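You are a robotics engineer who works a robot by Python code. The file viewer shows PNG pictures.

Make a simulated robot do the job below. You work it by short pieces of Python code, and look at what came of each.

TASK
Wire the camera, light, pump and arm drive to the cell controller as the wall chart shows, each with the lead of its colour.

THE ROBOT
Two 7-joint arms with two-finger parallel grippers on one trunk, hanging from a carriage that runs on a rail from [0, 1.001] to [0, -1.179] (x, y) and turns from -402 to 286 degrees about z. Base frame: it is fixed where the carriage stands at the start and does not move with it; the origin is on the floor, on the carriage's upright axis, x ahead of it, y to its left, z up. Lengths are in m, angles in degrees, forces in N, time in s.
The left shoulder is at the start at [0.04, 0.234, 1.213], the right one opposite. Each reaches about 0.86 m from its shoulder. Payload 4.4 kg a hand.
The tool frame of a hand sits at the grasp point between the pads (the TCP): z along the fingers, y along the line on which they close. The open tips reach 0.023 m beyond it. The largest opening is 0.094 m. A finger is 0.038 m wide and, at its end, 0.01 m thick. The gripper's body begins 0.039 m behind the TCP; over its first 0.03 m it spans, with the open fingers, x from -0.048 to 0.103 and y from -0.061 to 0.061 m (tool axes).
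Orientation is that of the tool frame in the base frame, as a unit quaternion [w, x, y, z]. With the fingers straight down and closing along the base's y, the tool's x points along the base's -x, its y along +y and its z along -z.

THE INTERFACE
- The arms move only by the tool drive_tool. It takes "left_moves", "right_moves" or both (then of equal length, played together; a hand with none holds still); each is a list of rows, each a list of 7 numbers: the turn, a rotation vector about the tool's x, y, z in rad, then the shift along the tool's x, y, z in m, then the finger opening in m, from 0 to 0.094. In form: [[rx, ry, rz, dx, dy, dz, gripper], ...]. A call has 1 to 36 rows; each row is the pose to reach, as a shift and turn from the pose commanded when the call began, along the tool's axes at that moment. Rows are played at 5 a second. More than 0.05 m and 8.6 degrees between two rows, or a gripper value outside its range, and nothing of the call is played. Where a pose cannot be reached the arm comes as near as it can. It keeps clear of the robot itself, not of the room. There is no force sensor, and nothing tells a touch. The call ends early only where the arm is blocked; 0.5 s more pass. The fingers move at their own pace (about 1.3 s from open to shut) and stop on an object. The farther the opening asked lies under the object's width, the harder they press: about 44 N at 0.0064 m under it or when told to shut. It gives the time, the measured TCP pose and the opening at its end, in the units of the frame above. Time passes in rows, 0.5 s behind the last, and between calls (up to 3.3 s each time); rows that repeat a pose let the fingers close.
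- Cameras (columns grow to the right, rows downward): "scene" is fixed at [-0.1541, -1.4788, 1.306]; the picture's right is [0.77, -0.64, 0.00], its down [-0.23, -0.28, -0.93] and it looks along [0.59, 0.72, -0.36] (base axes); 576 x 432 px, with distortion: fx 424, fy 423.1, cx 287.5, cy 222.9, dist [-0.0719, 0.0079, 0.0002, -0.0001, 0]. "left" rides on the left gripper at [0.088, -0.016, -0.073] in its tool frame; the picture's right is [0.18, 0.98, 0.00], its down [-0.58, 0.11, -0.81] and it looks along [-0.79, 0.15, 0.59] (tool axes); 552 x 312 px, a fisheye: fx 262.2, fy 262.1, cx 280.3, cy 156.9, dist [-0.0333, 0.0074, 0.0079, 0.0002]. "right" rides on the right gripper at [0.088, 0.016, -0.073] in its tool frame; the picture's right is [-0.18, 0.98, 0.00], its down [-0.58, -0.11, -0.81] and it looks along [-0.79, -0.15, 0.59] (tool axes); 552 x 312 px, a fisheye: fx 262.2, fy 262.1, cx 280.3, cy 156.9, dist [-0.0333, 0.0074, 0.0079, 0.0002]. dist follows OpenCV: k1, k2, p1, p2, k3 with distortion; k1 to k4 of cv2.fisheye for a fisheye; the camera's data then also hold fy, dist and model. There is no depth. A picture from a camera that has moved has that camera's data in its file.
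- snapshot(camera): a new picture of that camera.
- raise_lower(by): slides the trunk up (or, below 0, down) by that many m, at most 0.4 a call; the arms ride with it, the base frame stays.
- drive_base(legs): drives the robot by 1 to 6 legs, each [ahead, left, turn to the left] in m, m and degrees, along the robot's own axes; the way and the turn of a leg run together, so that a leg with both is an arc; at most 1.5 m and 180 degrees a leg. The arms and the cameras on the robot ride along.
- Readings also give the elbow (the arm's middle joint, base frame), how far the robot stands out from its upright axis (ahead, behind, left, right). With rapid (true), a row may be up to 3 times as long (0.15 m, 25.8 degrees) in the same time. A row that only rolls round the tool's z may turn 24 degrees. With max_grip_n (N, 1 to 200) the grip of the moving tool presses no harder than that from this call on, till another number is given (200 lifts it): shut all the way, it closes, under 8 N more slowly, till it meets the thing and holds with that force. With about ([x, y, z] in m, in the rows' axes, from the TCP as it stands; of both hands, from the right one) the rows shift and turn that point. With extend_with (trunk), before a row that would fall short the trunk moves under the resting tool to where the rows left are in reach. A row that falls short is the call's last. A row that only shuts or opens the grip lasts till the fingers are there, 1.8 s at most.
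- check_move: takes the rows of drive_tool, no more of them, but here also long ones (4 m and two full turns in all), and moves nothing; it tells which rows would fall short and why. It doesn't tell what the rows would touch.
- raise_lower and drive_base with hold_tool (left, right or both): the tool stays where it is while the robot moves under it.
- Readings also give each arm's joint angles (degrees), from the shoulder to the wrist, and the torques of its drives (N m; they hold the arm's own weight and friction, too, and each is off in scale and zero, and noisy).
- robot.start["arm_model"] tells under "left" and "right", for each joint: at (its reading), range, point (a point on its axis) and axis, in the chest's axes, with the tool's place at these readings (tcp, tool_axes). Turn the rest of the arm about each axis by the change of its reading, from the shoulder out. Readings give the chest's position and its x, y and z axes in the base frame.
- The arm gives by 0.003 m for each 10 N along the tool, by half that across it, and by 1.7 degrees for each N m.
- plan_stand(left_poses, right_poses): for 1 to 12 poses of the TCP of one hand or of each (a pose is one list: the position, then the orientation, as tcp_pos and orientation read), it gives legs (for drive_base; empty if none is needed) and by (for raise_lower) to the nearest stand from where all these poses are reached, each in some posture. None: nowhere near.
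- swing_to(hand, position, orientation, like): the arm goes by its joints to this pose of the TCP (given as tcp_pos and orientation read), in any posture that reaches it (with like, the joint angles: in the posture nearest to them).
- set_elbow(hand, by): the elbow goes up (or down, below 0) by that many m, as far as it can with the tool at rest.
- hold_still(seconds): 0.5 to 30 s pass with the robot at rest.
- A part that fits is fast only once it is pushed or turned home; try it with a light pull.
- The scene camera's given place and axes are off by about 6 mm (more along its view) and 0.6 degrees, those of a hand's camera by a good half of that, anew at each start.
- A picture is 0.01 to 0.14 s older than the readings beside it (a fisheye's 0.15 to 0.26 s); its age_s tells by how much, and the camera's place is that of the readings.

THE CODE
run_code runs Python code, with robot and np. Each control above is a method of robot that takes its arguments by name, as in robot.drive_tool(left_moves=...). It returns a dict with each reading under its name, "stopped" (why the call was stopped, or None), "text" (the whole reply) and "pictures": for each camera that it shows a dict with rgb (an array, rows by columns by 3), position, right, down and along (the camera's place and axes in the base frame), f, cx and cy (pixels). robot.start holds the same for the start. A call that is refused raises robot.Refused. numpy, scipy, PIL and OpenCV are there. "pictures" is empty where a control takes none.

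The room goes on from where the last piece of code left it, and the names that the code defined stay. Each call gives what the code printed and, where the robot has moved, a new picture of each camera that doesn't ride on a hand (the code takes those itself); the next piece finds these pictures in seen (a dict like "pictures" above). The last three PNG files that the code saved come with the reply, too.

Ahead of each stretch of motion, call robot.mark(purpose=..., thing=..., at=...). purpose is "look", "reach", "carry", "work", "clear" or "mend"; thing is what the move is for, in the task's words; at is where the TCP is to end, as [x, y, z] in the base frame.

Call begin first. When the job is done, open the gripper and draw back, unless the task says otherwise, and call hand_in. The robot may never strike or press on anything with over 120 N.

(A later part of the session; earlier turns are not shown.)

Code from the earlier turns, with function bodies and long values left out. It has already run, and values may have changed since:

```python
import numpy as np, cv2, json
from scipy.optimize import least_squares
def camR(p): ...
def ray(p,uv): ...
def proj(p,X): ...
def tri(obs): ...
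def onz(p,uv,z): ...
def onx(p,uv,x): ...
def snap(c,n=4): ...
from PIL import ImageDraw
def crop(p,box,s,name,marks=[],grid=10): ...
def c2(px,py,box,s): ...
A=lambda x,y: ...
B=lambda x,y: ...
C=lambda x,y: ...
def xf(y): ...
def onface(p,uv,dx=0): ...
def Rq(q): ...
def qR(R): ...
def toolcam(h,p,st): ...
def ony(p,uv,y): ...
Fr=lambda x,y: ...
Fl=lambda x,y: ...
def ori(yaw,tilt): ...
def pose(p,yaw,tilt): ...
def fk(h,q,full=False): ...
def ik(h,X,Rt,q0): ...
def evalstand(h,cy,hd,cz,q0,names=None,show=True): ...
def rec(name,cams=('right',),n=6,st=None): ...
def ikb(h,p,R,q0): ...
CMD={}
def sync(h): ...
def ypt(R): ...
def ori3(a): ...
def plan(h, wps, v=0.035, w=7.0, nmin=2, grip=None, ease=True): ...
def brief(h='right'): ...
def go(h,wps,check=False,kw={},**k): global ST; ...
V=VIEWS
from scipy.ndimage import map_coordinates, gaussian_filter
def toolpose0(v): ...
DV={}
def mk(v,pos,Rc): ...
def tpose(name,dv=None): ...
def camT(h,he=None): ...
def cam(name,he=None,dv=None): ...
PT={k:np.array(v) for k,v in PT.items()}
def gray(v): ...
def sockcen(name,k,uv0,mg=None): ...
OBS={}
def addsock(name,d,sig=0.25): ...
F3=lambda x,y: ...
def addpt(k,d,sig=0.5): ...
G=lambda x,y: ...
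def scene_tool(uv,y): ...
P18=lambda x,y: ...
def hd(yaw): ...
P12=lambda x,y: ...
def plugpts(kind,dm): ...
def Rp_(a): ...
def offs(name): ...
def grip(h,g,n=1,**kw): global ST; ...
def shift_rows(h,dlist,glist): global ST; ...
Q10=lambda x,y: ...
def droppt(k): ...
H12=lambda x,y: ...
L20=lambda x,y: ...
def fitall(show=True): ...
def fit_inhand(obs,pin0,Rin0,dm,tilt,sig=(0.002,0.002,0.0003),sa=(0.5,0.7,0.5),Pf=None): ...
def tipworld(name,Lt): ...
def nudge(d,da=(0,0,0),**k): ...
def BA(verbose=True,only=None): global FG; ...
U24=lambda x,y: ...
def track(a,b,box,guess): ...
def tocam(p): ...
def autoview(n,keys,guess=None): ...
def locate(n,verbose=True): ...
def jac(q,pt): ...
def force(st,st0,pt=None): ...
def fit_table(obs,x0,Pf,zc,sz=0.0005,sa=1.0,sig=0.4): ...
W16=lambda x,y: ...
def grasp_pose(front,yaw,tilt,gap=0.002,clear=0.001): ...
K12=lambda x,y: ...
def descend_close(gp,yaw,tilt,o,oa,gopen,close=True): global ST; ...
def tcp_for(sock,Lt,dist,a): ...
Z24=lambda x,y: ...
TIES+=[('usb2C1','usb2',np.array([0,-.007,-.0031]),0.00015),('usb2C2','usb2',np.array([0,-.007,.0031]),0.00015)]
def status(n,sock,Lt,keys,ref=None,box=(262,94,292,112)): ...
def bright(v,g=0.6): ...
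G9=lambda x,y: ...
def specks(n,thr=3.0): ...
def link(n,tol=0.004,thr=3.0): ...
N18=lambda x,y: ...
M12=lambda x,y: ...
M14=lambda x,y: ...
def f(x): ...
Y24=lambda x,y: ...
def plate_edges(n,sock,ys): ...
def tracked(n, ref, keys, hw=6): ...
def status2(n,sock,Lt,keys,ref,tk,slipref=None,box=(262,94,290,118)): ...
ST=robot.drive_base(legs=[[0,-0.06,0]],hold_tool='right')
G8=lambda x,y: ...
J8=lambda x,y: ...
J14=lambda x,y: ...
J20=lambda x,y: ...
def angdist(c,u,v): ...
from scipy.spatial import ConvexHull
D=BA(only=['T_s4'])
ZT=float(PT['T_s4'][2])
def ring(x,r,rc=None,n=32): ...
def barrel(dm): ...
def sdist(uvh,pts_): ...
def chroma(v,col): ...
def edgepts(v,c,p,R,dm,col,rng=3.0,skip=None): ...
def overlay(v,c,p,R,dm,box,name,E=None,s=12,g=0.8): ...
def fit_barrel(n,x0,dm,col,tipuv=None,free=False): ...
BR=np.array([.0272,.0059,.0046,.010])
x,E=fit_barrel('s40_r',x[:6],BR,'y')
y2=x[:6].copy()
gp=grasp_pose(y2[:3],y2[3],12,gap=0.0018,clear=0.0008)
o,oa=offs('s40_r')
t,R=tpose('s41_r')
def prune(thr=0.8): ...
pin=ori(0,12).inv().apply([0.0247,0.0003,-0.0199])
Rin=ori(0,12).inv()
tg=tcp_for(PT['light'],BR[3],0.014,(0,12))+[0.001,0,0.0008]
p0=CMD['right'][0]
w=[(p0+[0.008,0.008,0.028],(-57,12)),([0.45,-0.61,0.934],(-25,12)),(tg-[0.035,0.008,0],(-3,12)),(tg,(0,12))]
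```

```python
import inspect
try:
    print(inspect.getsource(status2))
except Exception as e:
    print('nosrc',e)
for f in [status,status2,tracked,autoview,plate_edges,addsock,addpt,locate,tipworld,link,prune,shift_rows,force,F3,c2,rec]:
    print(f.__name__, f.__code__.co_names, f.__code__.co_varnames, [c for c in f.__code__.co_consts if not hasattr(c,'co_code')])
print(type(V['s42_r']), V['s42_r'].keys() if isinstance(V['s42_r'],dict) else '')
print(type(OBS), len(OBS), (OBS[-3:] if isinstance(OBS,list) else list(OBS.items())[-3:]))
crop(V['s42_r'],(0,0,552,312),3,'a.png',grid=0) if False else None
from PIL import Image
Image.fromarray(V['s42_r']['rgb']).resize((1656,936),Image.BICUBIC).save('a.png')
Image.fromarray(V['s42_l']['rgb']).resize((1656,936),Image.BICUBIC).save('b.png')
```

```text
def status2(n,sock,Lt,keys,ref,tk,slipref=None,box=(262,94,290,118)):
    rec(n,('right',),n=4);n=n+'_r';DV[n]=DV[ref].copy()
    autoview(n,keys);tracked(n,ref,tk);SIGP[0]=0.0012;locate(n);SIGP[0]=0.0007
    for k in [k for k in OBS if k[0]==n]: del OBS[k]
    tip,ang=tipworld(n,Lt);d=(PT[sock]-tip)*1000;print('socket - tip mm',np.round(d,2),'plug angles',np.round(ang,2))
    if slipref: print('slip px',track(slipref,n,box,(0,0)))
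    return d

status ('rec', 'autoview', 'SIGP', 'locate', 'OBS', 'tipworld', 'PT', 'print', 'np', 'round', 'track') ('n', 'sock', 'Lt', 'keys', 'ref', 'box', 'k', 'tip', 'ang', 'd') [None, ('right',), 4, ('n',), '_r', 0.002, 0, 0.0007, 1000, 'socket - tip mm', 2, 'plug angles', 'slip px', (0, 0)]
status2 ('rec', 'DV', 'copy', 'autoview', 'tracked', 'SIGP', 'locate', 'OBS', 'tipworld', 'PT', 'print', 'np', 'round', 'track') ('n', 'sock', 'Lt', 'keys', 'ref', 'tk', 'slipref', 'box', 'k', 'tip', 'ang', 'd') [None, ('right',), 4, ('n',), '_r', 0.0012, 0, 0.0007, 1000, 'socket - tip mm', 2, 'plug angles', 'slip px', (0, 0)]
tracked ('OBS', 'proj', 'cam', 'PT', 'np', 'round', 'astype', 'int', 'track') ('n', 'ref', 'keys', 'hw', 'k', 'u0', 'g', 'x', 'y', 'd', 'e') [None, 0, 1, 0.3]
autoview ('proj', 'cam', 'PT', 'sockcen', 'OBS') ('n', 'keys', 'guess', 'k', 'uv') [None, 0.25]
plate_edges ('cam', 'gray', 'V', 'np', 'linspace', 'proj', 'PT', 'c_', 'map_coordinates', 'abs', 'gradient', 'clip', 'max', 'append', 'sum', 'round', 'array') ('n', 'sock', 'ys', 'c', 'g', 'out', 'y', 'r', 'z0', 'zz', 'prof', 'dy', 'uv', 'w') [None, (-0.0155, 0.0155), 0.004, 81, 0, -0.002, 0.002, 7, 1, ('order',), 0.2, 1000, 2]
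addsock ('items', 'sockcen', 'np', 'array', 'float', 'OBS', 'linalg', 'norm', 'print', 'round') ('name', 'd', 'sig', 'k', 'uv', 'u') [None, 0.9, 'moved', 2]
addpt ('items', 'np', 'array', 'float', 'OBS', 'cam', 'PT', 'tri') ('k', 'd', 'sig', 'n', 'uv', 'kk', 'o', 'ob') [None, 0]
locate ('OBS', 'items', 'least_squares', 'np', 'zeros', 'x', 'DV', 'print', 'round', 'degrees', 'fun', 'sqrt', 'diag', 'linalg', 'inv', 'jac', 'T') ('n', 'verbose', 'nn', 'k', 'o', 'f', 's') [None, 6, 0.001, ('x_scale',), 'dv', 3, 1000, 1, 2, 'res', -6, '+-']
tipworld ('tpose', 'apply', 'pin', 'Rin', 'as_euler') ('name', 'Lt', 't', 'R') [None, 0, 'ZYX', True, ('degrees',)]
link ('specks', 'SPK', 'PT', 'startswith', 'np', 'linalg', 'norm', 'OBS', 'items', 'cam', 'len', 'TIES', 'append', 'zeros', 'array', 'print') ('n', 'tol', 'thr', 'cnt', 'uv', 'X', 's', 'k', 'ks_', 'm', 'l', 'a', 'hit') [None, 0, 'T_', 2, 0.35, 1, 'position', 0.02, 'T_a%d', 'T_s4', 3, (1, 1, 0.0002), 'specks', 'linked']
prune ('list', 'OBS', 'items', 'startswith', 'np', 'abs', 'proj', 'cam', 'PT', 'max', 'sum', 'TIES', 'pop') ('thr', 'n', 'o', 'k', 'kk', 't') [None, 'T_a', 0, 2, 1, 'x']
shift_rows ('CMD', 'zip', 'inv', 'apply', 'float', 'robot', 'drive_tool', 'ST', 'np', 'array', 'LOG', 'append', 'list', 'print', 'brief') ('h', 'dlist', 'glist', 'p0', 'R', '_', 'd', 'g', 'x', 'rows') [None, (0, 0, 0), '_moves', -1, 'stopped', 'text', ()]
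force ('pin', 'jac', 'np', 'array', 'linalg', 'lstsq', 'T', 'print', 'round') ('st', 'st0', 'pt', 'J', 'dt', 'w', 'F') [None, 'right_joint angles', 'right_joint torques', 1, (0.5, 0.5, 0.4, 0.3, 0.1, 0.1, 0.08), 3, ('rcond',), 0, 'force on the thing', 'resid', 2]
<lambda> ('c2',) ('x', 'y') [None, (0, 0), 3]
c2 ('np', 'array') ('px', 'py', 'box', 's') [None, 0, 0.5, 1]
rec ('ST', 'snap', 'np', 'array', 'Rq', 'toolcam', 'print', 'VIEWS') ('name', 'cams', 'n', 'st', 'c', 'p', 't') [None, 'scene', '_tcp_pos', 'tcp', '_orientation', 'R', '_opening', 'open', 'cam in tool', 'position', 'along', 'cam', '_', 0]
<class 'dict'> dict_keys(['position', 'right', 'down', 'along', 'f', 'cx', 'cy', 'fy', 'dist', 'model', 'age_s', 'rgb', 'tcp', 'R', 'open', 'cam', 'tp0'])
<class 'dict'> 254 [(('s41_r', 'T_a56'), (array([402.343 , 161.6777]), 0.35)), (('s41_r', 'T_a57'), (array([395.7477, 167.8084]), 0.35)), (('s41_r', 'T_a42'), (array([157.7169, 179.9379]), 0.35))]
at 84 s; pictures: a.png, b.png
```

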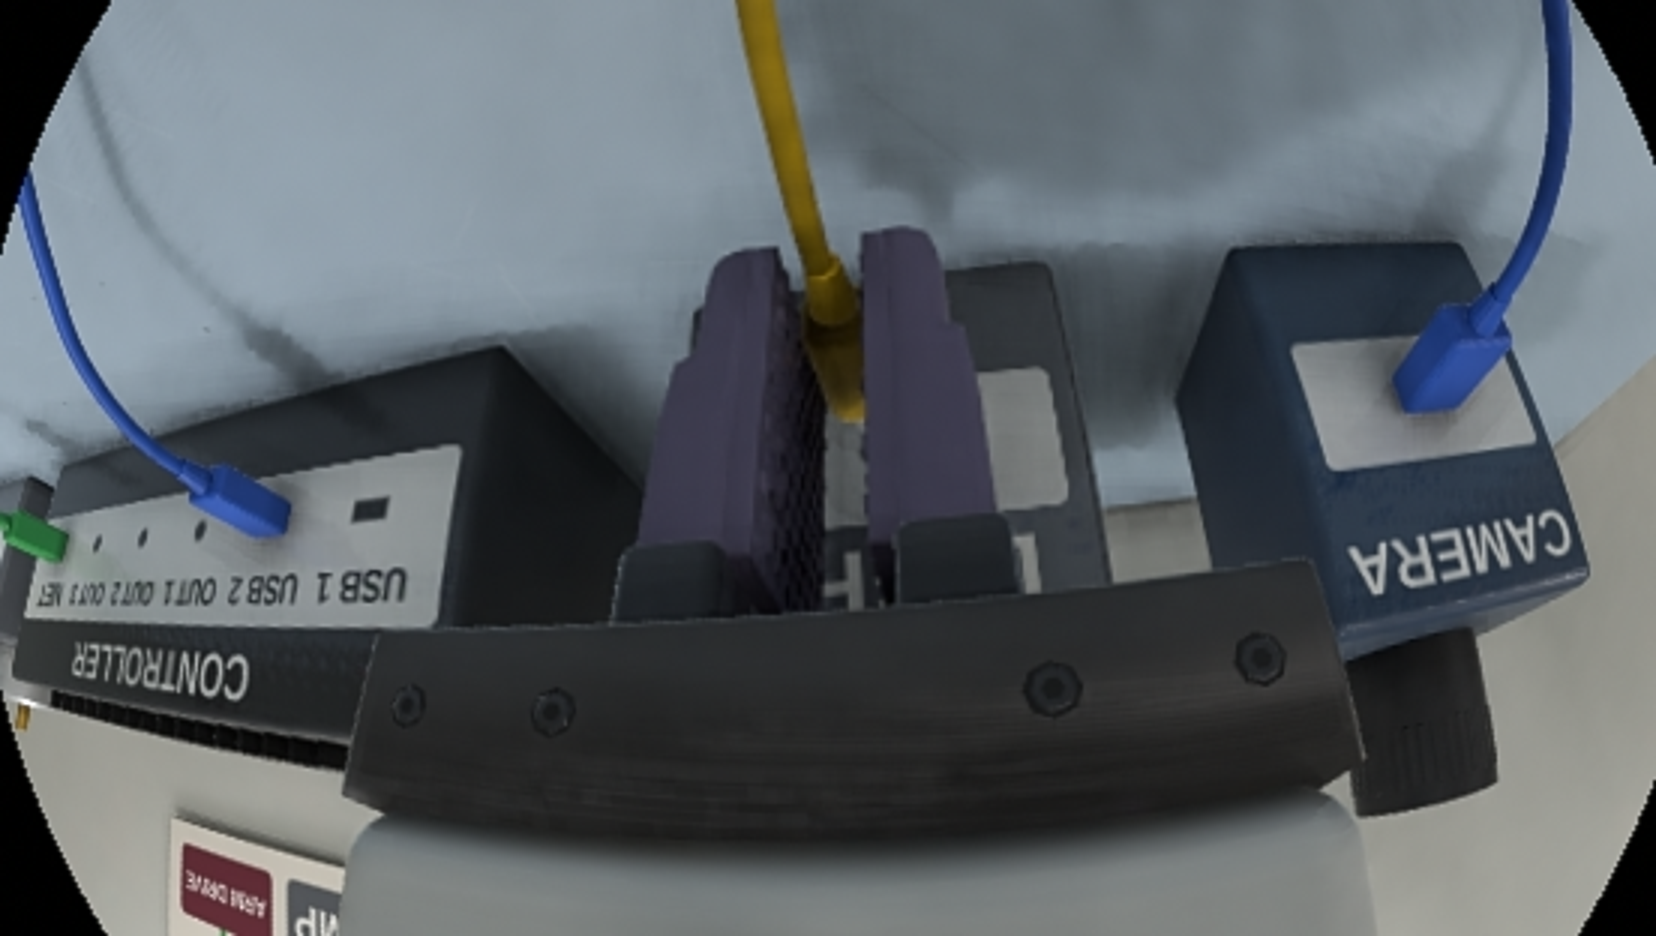

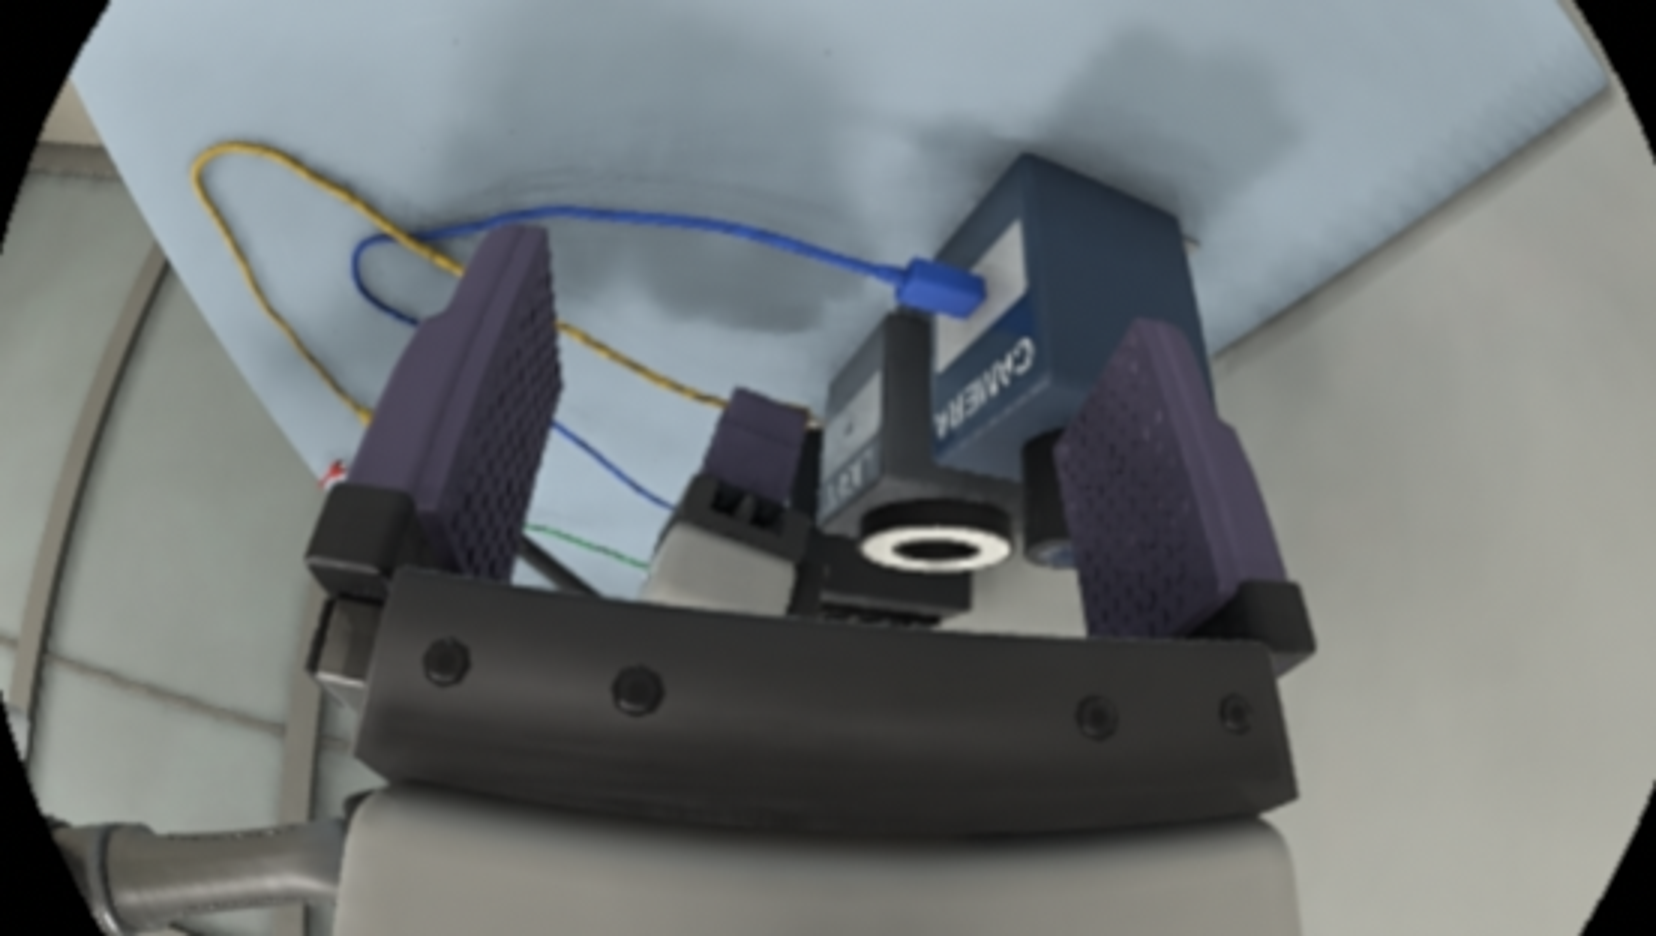

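```python
n='s42_r'
ks=['usb1','out1','out2','out3','ctrlBL','lightBL','camBR','camBL']
uv=proj(cam(n),np.array([PT[k] for k in ks]))
print(dict(zip(ks,np.round(uv,1).tolist())))
for k in ['ctrlBL','lightBL','camBR','camBL']:
    print(k,[nn for nn,kk in OBS if kk==k])
crop(bright(V[n],0.8),(320,65,520,165),8,'a.png',marks=list(uv))
crop(bright(V[n],0.8),(10,100,210,200),8,'b.png',marks=list(uv))
```

```text
{'usb1': [124.9, 169.8], 'out1': [67.8, 176.7], 'out2': [48.6, 179.0], 'out3': [33.2, 180.9], 'ctrlBL': [169.6, 114.9], 'lightBL': [350.6, 87.6], 'camBR': [410.8, 83.3], 'camBL': [487.1, 81.2]}
ctrlBL ['s0_s', 's0_r', 's4_r', 's2_l', 's3_l', 's8_r', 's9_r', 's18_r']
lightBL ['s0_s', 's0_r', 's4_r', 's2_l', 's3_l', 's5_r', 's8_r', 's8_l', 's9_r', 's16_r', 's18_r']
camBR ['s0_s', 's0_r', 's4_r', 's2_l', 's3_l', 's8_l', 's16_r']
camBL ['s8_l', 's3_l', 's8_r', 's0_s', 's2_l', 's9_l']
at 84 s; pictures: a.png, b.png
```

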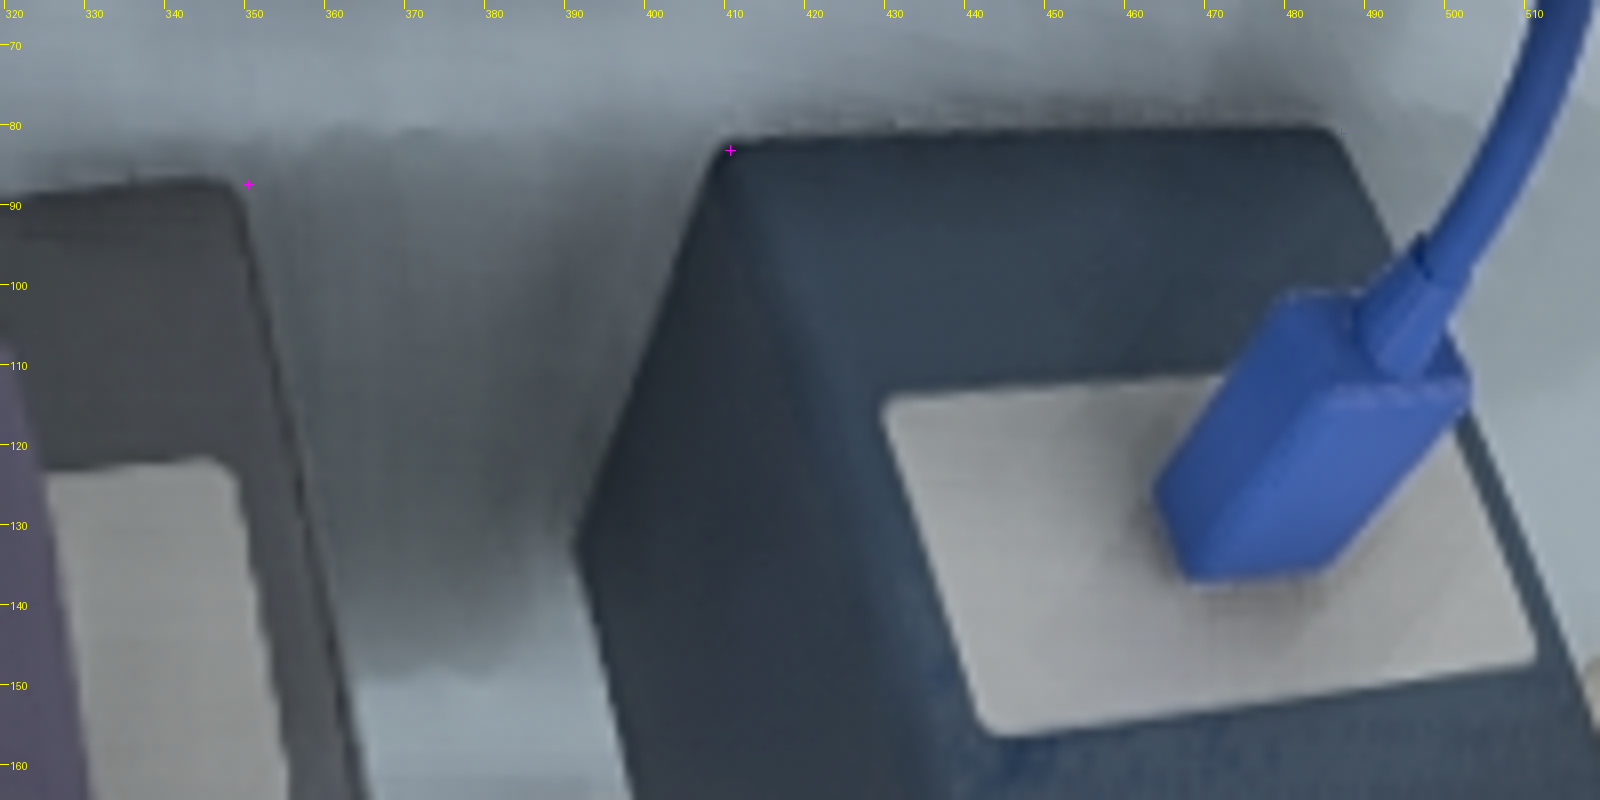

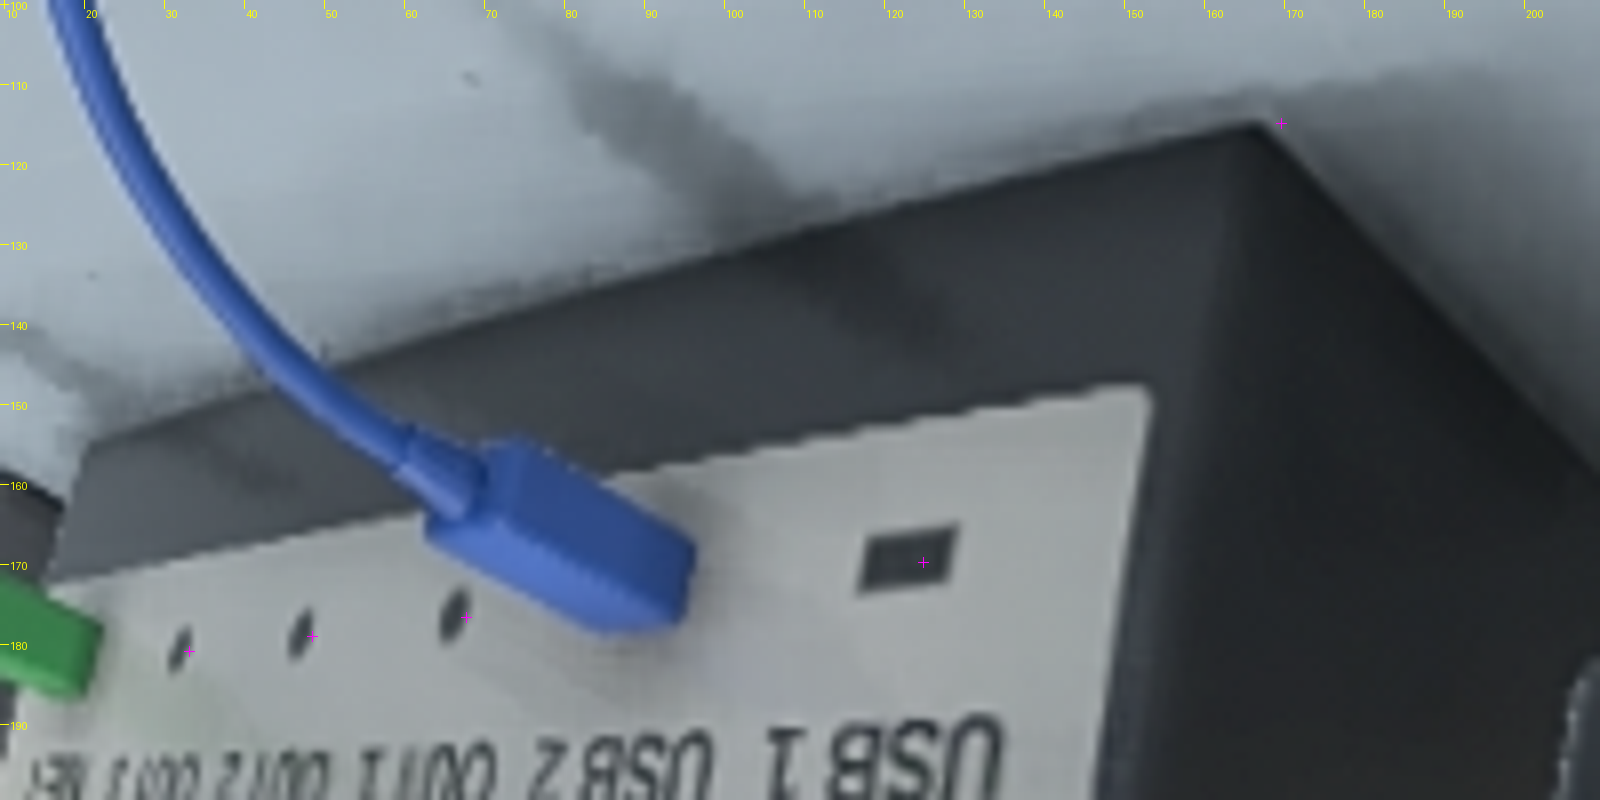

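```python
prune()
n='s42_r'
addsock(n,{'usb1':F3(370,509),'out1':F3(200,531),'out2':F3(143,538),'out3':F3(97,544)})
bA=(320,65);bB=(10,100)
addpt('ctrlBL',{n:c2(1258,121,bB,8)},0.7);addpt('lightBL',{n:c2(232,182,bA,8)},0.9);addpt('camBR',{n:c2(722,143,bA,8)},0.7);addpt('camBL',{n:c2(1334,130,bA,8)},0.9)
link(n);locate(n)
tip,ang=tipworld(n,BR[3]);print((PT['light']-tip)*1000,ang)
print([(nn,np.round(proj(cam(nn),PT['light'])),np.round(np.linalg.norm(cam(nn)['position']-PT['light']),3)) for nn,k in OBS if k=='light'])
def plate_side(n,sock,y0,zs=(-0.008,0,0.008)):
    c=cam(n);g=gray(V[n]);r=[]
    for z in zs:
        yy=np.linspace(y0-0.003,y0+0.003,61);prof=0
        for dz in np.linspace(-.003,.003,9):
            uv=proj(c,PT[sock]+np.c_[0*yy,yy,0*yy+z+dz]);prof=prof+map_coordinates(g,[uv[:,1],uv[:,0]],order=1)
        w=np.abs(np.gradient(prof));w=np.clip(w-0.2*w.max(),0,None);r.append((w*yy).sum()/w.sum())
    return np.round(np.array(r)*1000,2)
for nn in [nn for nn,k in OBS if k=='light' and nn.endswith('_r')]+[n]:
    print(nn,plate_edges(nn,'light',[0.028]),plate_side(nn,'light',0.036),plate_side(nn,'light',-0.036))
```

```text
s42_r 5 specks 3 linked
s42_r dv [ 1.   1.4 -0.1] [ 0.03 -0.01  0.03] res [ 0.2  0.5 -0.   0.8  0.4  0.   0.1 -0.4  1.2 -0.   0.3 -0.4 -0.5  0.3  0.1 -0.3 -0.1 -0.2 -0.2 -0.5 -0.  -0.6] +- [0.3 0.3 0.2]
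[12.8589 -0.6952  0.6372] [-0.1808  0.3691 -0.0223]
[('s0_s', array([287., 195.]), np.float64(1.297)), ('s0_r', array([346., 192.]), np.float64(0.744)), ('s2_r', array([485., 148.]), np.float64(0.988)), ('s2_l', array([284.,  45.]), np.float64(0.491)), ('s0_l', array([26., 62.]), np.float64(0.629)), ('s3_l', array([270., 156.]), np.float64(0.451)), ('s4_r', array([375.,  92.]), np.float64(0.33)), ('s5_r', array([418., 138.]), np.float64(0.161)), ('s8_r', array([143., 172.]), np.float64(0.231)), ('s9_r', array([120., 163.]), np.float64(0.214)), ('s16_r', array([453., 171.]), np.float64(0.222)), ('s18_r', array([523., 125.]), np.float64(0.231))]
s0_r [[-16.18  14.79]] [37.1  37.46 37.07] [-37.44 -37.1  -37.33]
s2_r [[-15.02  16.64]] [36.64 36.84 36.91] [-37.15 -37.15 -37.09]
s4_r [[-17.57  16.67]] [37.05 36.37 34.88] [-37.46 -37.35 -37.52]
s5_r [[-15.91  16.21]] [38.43 38.49 38.41] [-37.65 -37.73 -36.34]
s8_r [[-16.01  16.22]] [38.01 38.02 38.01] [-37.84 -37.95 -37.89]
s9_r [[-15.83  16.24]] [38.25 38.24 38.22] [-37.43 -37.44 -37.47]
s16_r [[-15.96  16.11]] [37.79 37.82 37.86] [-38.3  -38.06 -36.46]
s18_r [[-15.91  15.79]] [37.46 37.85 34.71] [-38.37 -38.36 -38.34]
s42_r [[-16.08  16.13]] [38.28 38.31 38.35] [-35.07 -33.08 -33.37]
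at 84 s; pictures: none, as the robot has not moved
```

```python
stf=ST
robot.mark(purpose='work',thing='yellow lead plug into the light',at=[0.5955,-0.5387,0.9305])
dy,dz=-0.00055,0.0006
shift_rows('right',[[0.004,dy,dz],[0.009,dy,dz],[0.0125,dy,dz],[0.015,dy,dz],[0.0174,dy,dz]],[0]*5)
force(ST,stf)
d=status2('s43','light',BR[3],['usb1','out1','out2','out3'],'s42_r',['ctrlBL','lightBL','camBR','camBL'],'s42_r')
rec('s43',('left',))
crop(bright(V['s43_r'],0.8),(220,55,380,185),8,'a.png')
crop(bright(V['s43_l'],0.9),(220,100,320,180),12,'b.png')
```

```text
t 85.0 stopped None tcp [0.5867, -0.5373, 0.93] ypr [-0.23 11.48  0.02] open 0.0108 err mm [-3.5  1.4 -0.9]
  q [71.5, 2.6, -97.4, 64.6, 65.5, -70.4, 68.3] tau [23.75, -0.66, 7.35, 0.45, -0.67, 0.5, -0.17] elbow [0.3915, -0.8056, 1.1805] chest [-0.002, -0.5858, 1.3041]
force on the thing [ 4.5  0.5 -0.6] resid [ 0.42 -0.62 -0.33 -0.39  0.05 -0.02 -0.02]
s43 right cam in tool [ 0.086   0.0153 -0.0737] [-0.7918 -0.1494  0.5923]
s43_r dv [-0.5  0.4 -0.9] [0.03 0.02 0.02] res [ 0.1  0.5  0.1  0.5  0.3  0.   0.4 -0.5 -0.7 -0.9 -0.  -0.1  0.2 -0.6 -0.   0.7] +- [0.2 0.2 0.1]
socket - tip mm [-1.15 -0.65  0.14] plug angles [-0.25  0.54  0.03]
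slip px (array([-0.0128, -0.    ]), np.float64(7.168874207231199))
s43 left cam in tool [ 0.0886 -0.0163 -0.0722] [-0.7924  0.1502  0.5914]
at 85 s; pictures: scene, a.png, b.png
```

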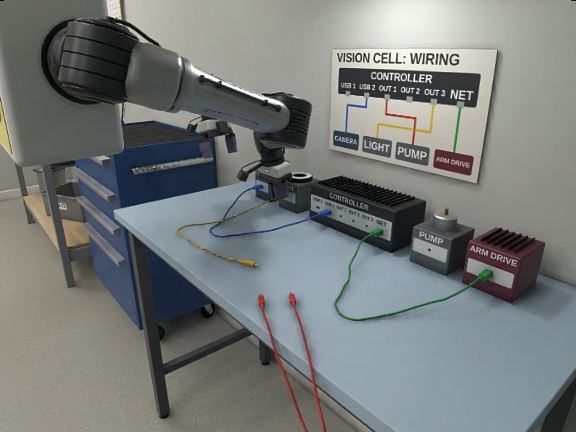

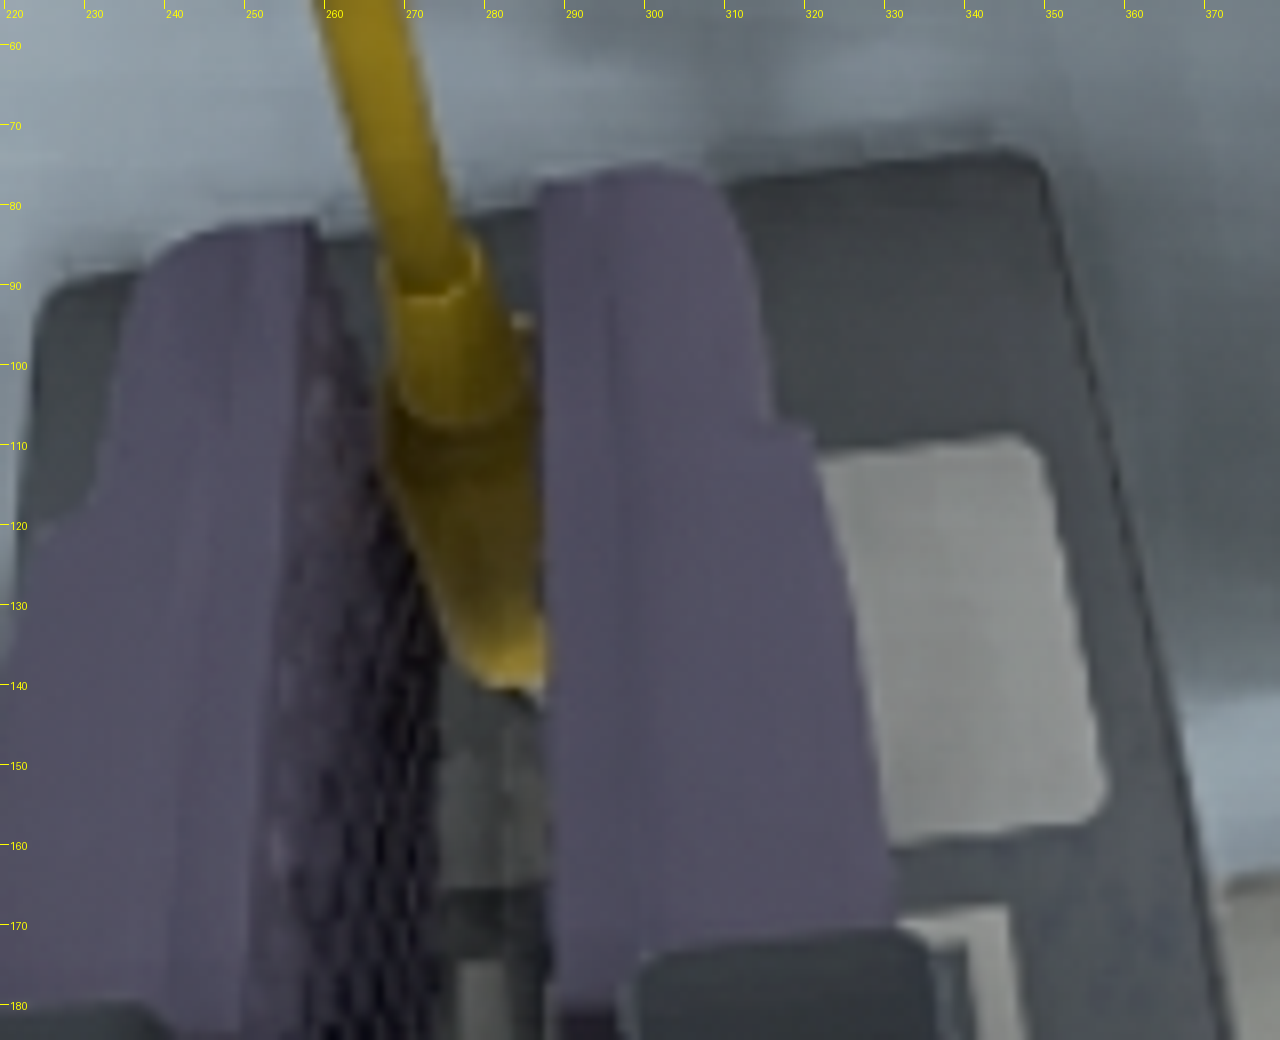

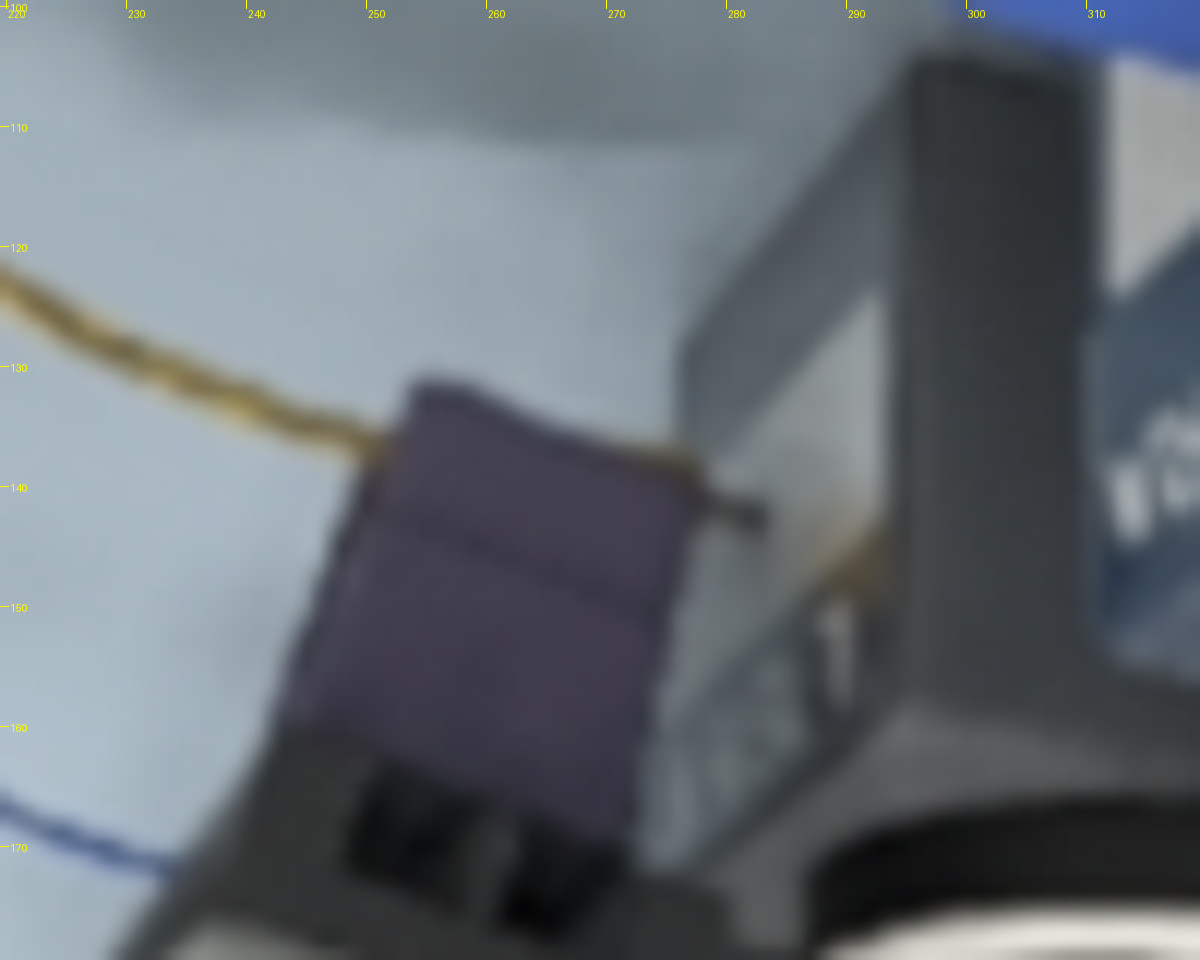

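```python
shift_rows('right',[[0.002,-0.0005,0],[0.0045,-0.0005,0],[0.007,-0.0005,0]],[0]*3)
force(ST,stf)
d=status2('s44','light',BR[3],['usb1','out1','out2','out3'],'s42_r',['ctrlBL','lightBL','camBR','camBL'],'s42_r')
rec('s44',('left',))
crop(bright(V['s44_r'],0.8),(220,55,380,185),8,'a.png')
crop(bright(V['s44_l'],0.9),(220,100,320,180),12,'b.png')
```

```text
t 86.0 stopped None tcp [0.5908, -0.5389, 0.9302] ypr [-0.15 11.36  0.36] open 0.0108 err mm [-6.4  0.3 -0.7]
  q [71.5, 2.3, -97.1, 63.0, 65.9, -70.0, 66.8] tau [24.39, 0.72, 7.2, -0.63, -1.34, 0.78, -0.15] elbow [0.3915, -0.8073, 1.1811] chest [-0.0023, -0.5856, 1.304]
force on the thing [ 9.   0.5 -2.2] resid [ 0.29 -0.58 -0.45 -0.12 -0.02 -0.03 -0.  ]
s44 right cam in tool [ 0.085   0.0182 -0.0725] [-0.7926 -0.1485  0.5913]
s44_r dv [-1.2  0.1 -0.4] [-0.16  0.02 -0.02] res [ 0.6  0.7 -0.3  1.1 -0.2  0.4 -0.5 -0.3 -0.3 -1.2  0.8 -0.2  0.1 -0.7 -1.6 -0. ] +- [0.2 0.2 0.1]
socket - tip mm [-5.11 -0.41 -0.  ] plug angles [-0.09  0.63  0.11]
slip px (array([-0.0362, -0.1786]), np.float64(7.419852067656334))
s44 left cam in tool [ 0.0885 -0.0163 -0.0723] [-0.7922  0.1501  0.5916]
at 86 s; pictures: scene, a.png, b.png
```

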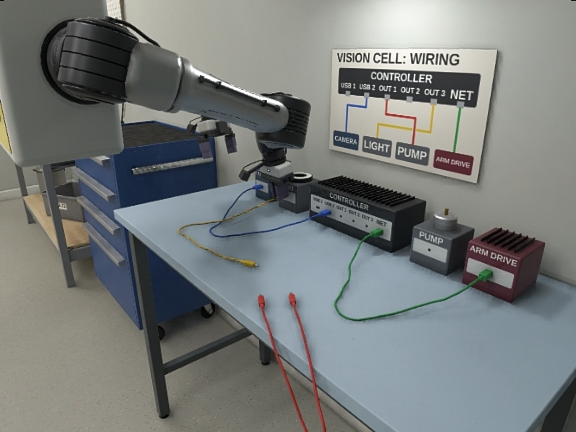

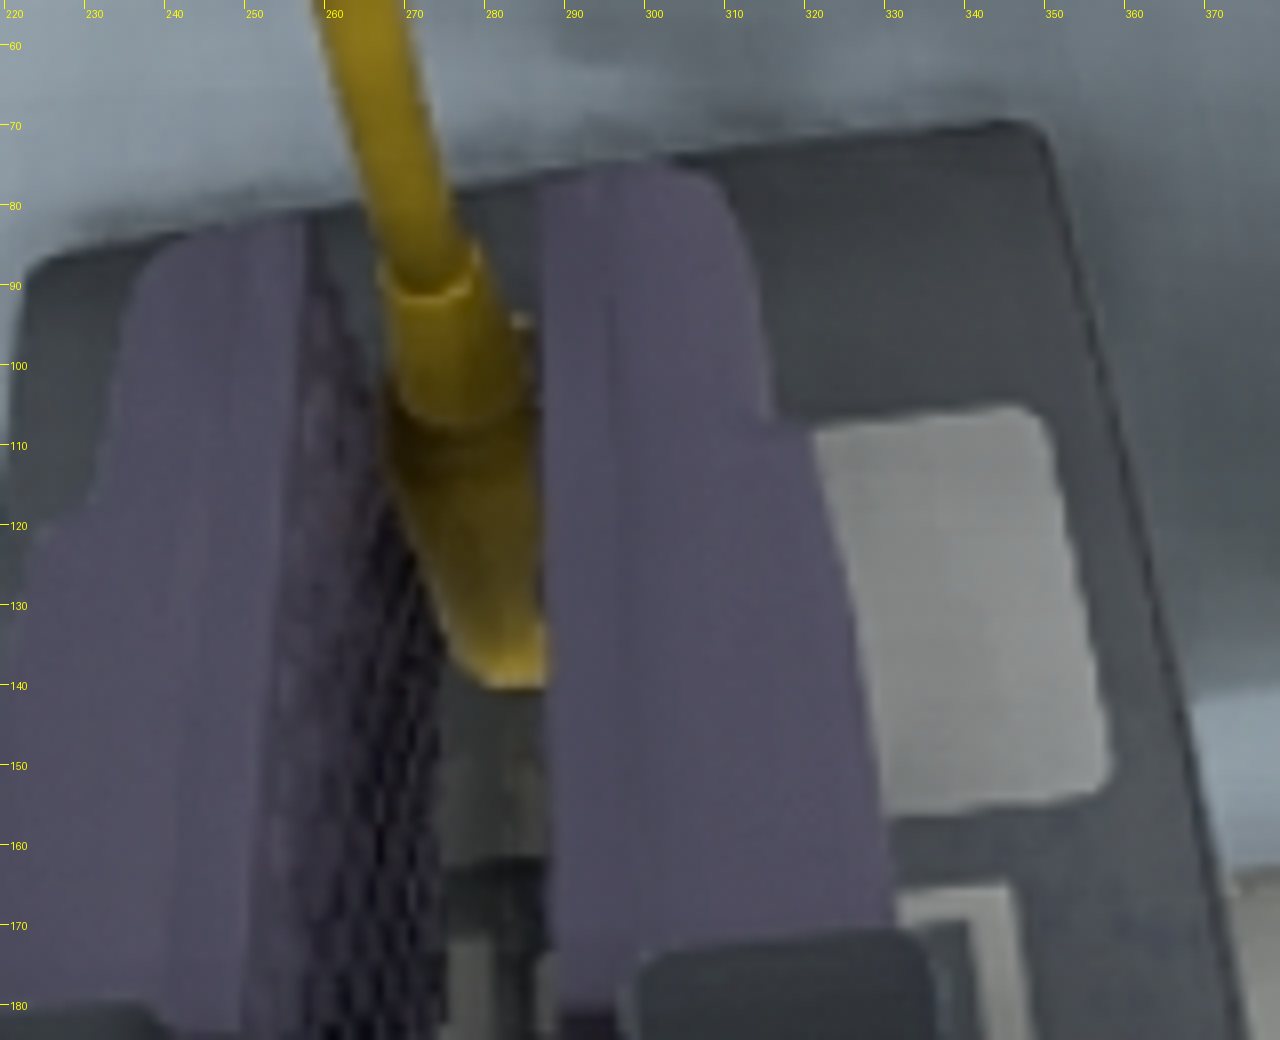

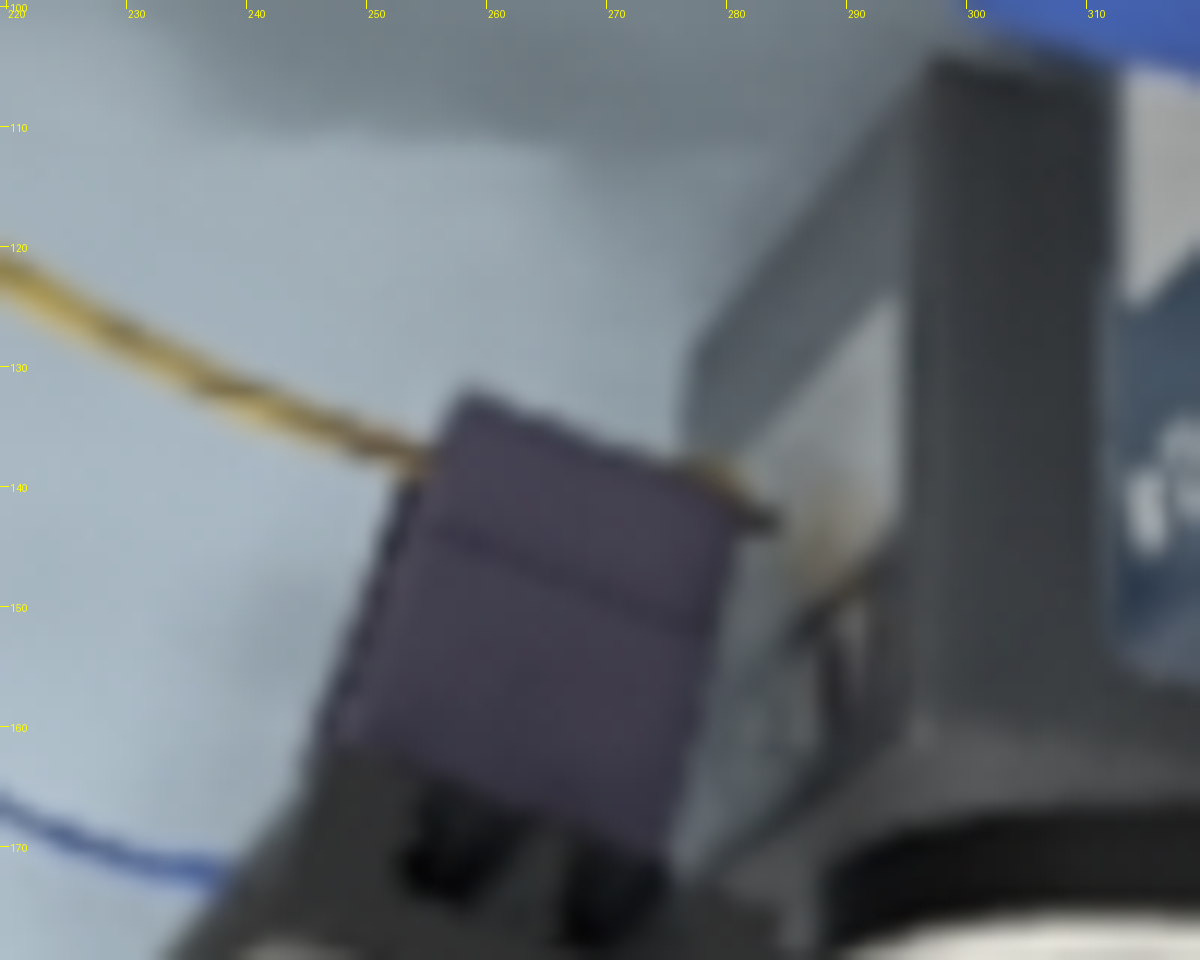

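```python
shift_rows('right',[[0.0035,0,0],[0.007,0,0],[0.0105,0,0],[0.0135,0,0]],[0]*4)
force(ST,stf)
d=status2('s45','light',BR[3],['usb1','out1','out2','out3'],'s42_r',['ctrlBL','lightBL','camBR','camBL'],'s42_r')
rec('s45',('left',))
crop(bright(V['s45_r'],0.8),(220,55,380,185),8,'a.png')
crop(bright(V['s45_l'],0.9),(220,100,320,180),12,'b.png')
```

```text
t 87.0 stopped None tcp [0.5921, -0.538, 0.9306] ypr [-0.22 10.67 -0.09] open 0.0108 err mm [-18.6   1.2  -0.3]
  q [71.6, 1.3, -96.4, 60.6, 66.7, -70.4, 65.0] tau [29.78, 5.0, 7.88, -7.12, -4.39, 3.48, -0.29] elbow [0.3946, -0.8019, 1.1804] chest [-0.0048, -0.5872, 1.3046]
force on the thing [ 34.9   5.7 -11.2] resid [ 0.83 -0.63 -0.71 -0.54  0.12 -0.   -0.05]
s45 right cam in tool [ 0.0857  0.0155 -0.0719] [-0.793  -0.1458  0.5914]
s45_r dv [ 1.5  1.1 -0.4] [-0.02  0.01  0.06] res [-0.6  0.6  0.2  0.6  0.4  0.3  1.1 -1.  -1.4 -0.7  2.2  1.  -0.6 -0.7 -1.1 -0.5] +- [0.2 0.2 0.1]
socket - tip mm [-8.62 -0.92  0.3 ] plug angles [-0.14  1.3  -0.07]
slip px (array([-0.01  , -0.1458]), np.float64(7.72152996528353))
s45 left cam in tool [ 0.0871 -0.0152 -0.0725] [-0.7928  0.1463  0.5917]
at 87 s; pictures: scene, a.png, b.png
```

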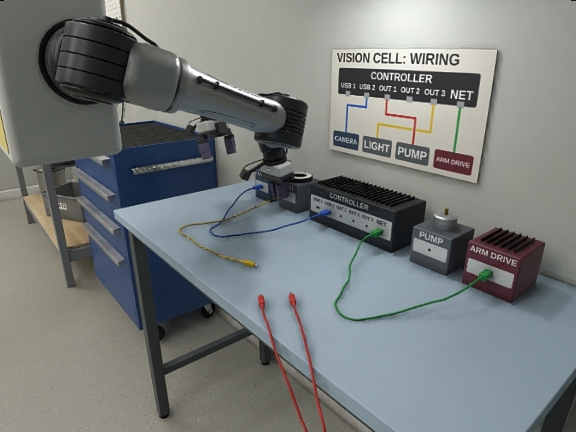

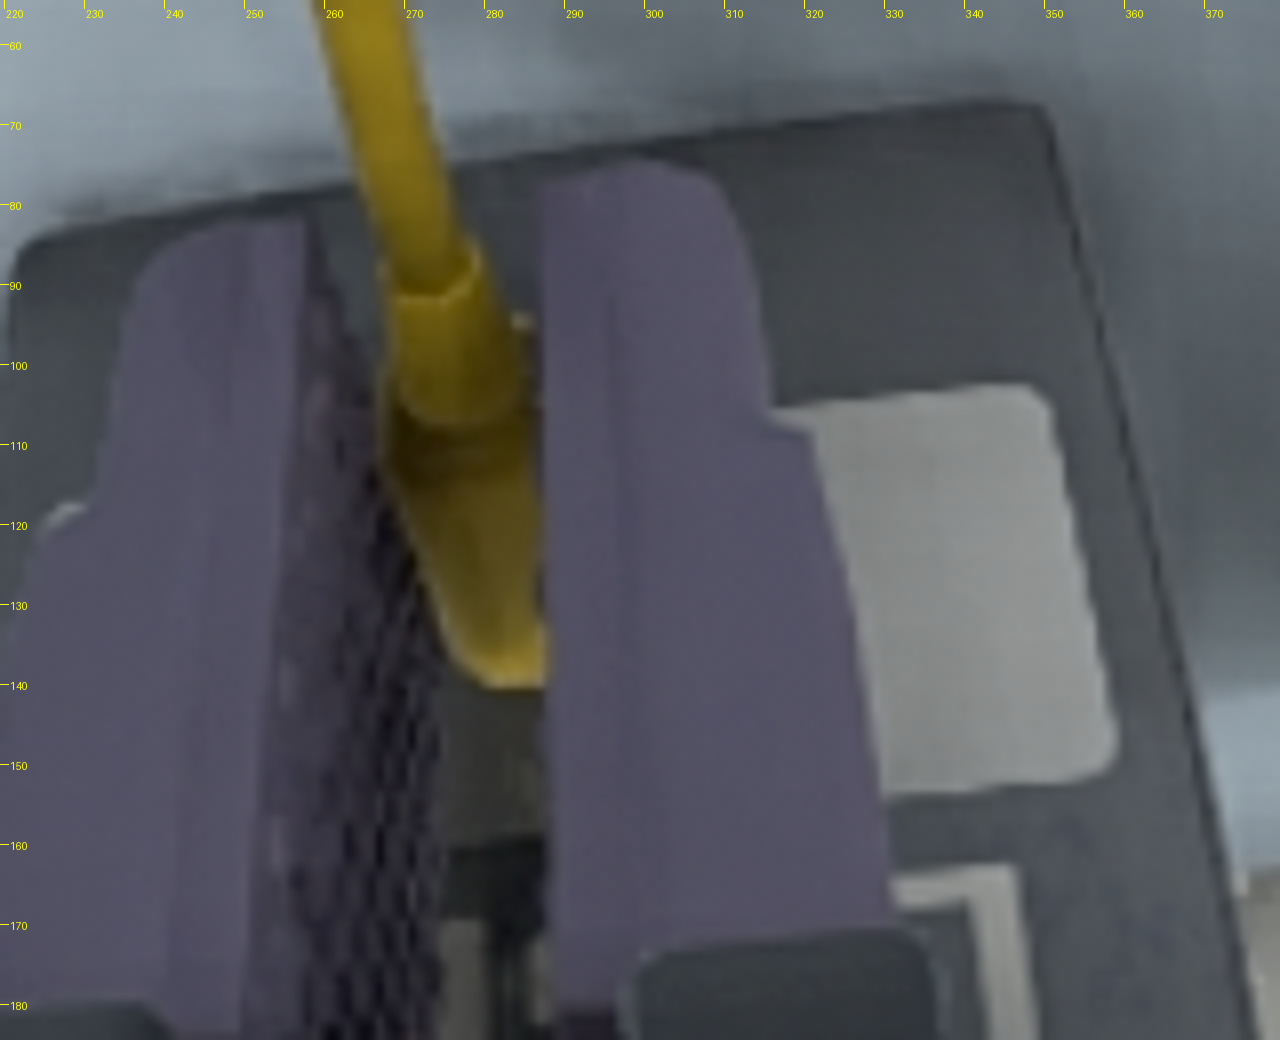

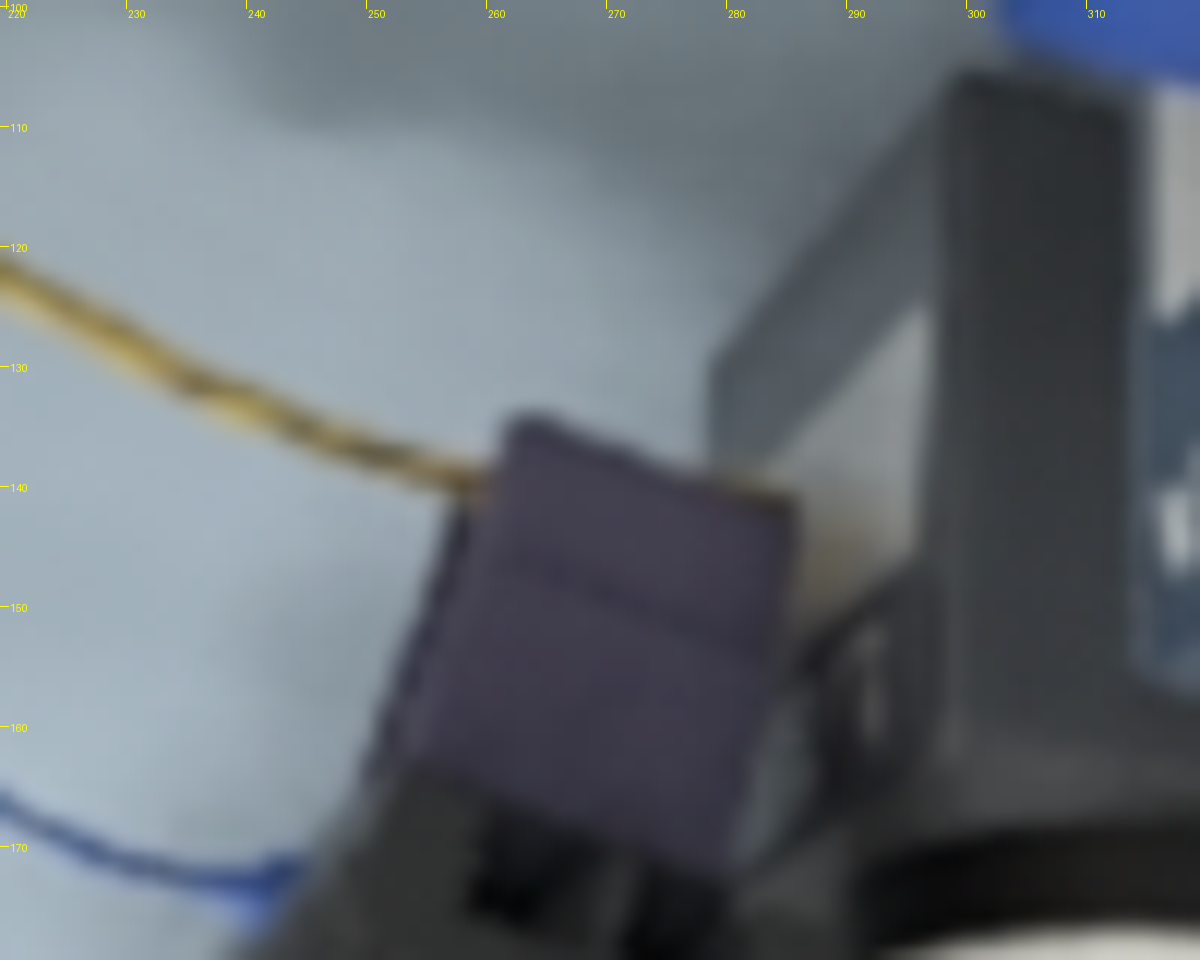

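```python
shift_rows('right',[[-0.007,0,0],[-0.014,0,0],[-0.0185,0,0]],[0]*3)
force(ST,stf)
d=status2('s46','light',BR[3],['usb1','out1','out2','out3'],'s42_r',['ctrlBL','lightBL','camBR','camBL'],'s42_r')
rec('s46',('left',))
crop(bright(V['s46_l'],0.9),(220,100,320,180),12,'b.png')
```

```text
t 87.9 stopped None tcp [0.5926, -0.539, 0.9315] ypr [ 0.08 11.93  0.34] open 0.0108 err mm [0.4 0.2 0.6]
  q [72.2, 2.6, -98.3, 63.9, 66.3, -69.2, 67.7] tau [23.42, -1.53, 7.35, 2.86, 0.31, -0.62, -0.09] elbow [0.3968, -0.8079, 1.1825] chest [0.0004, -0.5852, 1.3026]
force on the thing [-5.4 -3.   5.8] resid [ 0.36 -0.58 -0.46 -0.19  0.01 -0.03 -0.01]
s46 right cam in tool [ 0.0867  0.017  -0.0709] [-0.7919 -0.1502  0.592 ]
s46_r dv [ 0.6  0.8 -1.1] [-0.07  0.02 -0.01] res [ 0.8  0.6  0.   0.9 -0.   0.3 -0.1 -0.5 -0.8 -1.5  0.4  0.3  0.4 -0.5 -1.2  0.1] +- [0.2 0.2 0.1]
socket - tip mm [-8.25 -0.44  0.03] plug angles [0.07 0.08 0.24]
slip px (array([-0.0417, -0.1282]), np.float64(7.245326706623774))
s46 left cam in tool [ 0.0895 -0.0173 -0.0731] [-0.7916  0.149   0.5926]
at 88 s; pictures: scene, b.png
```

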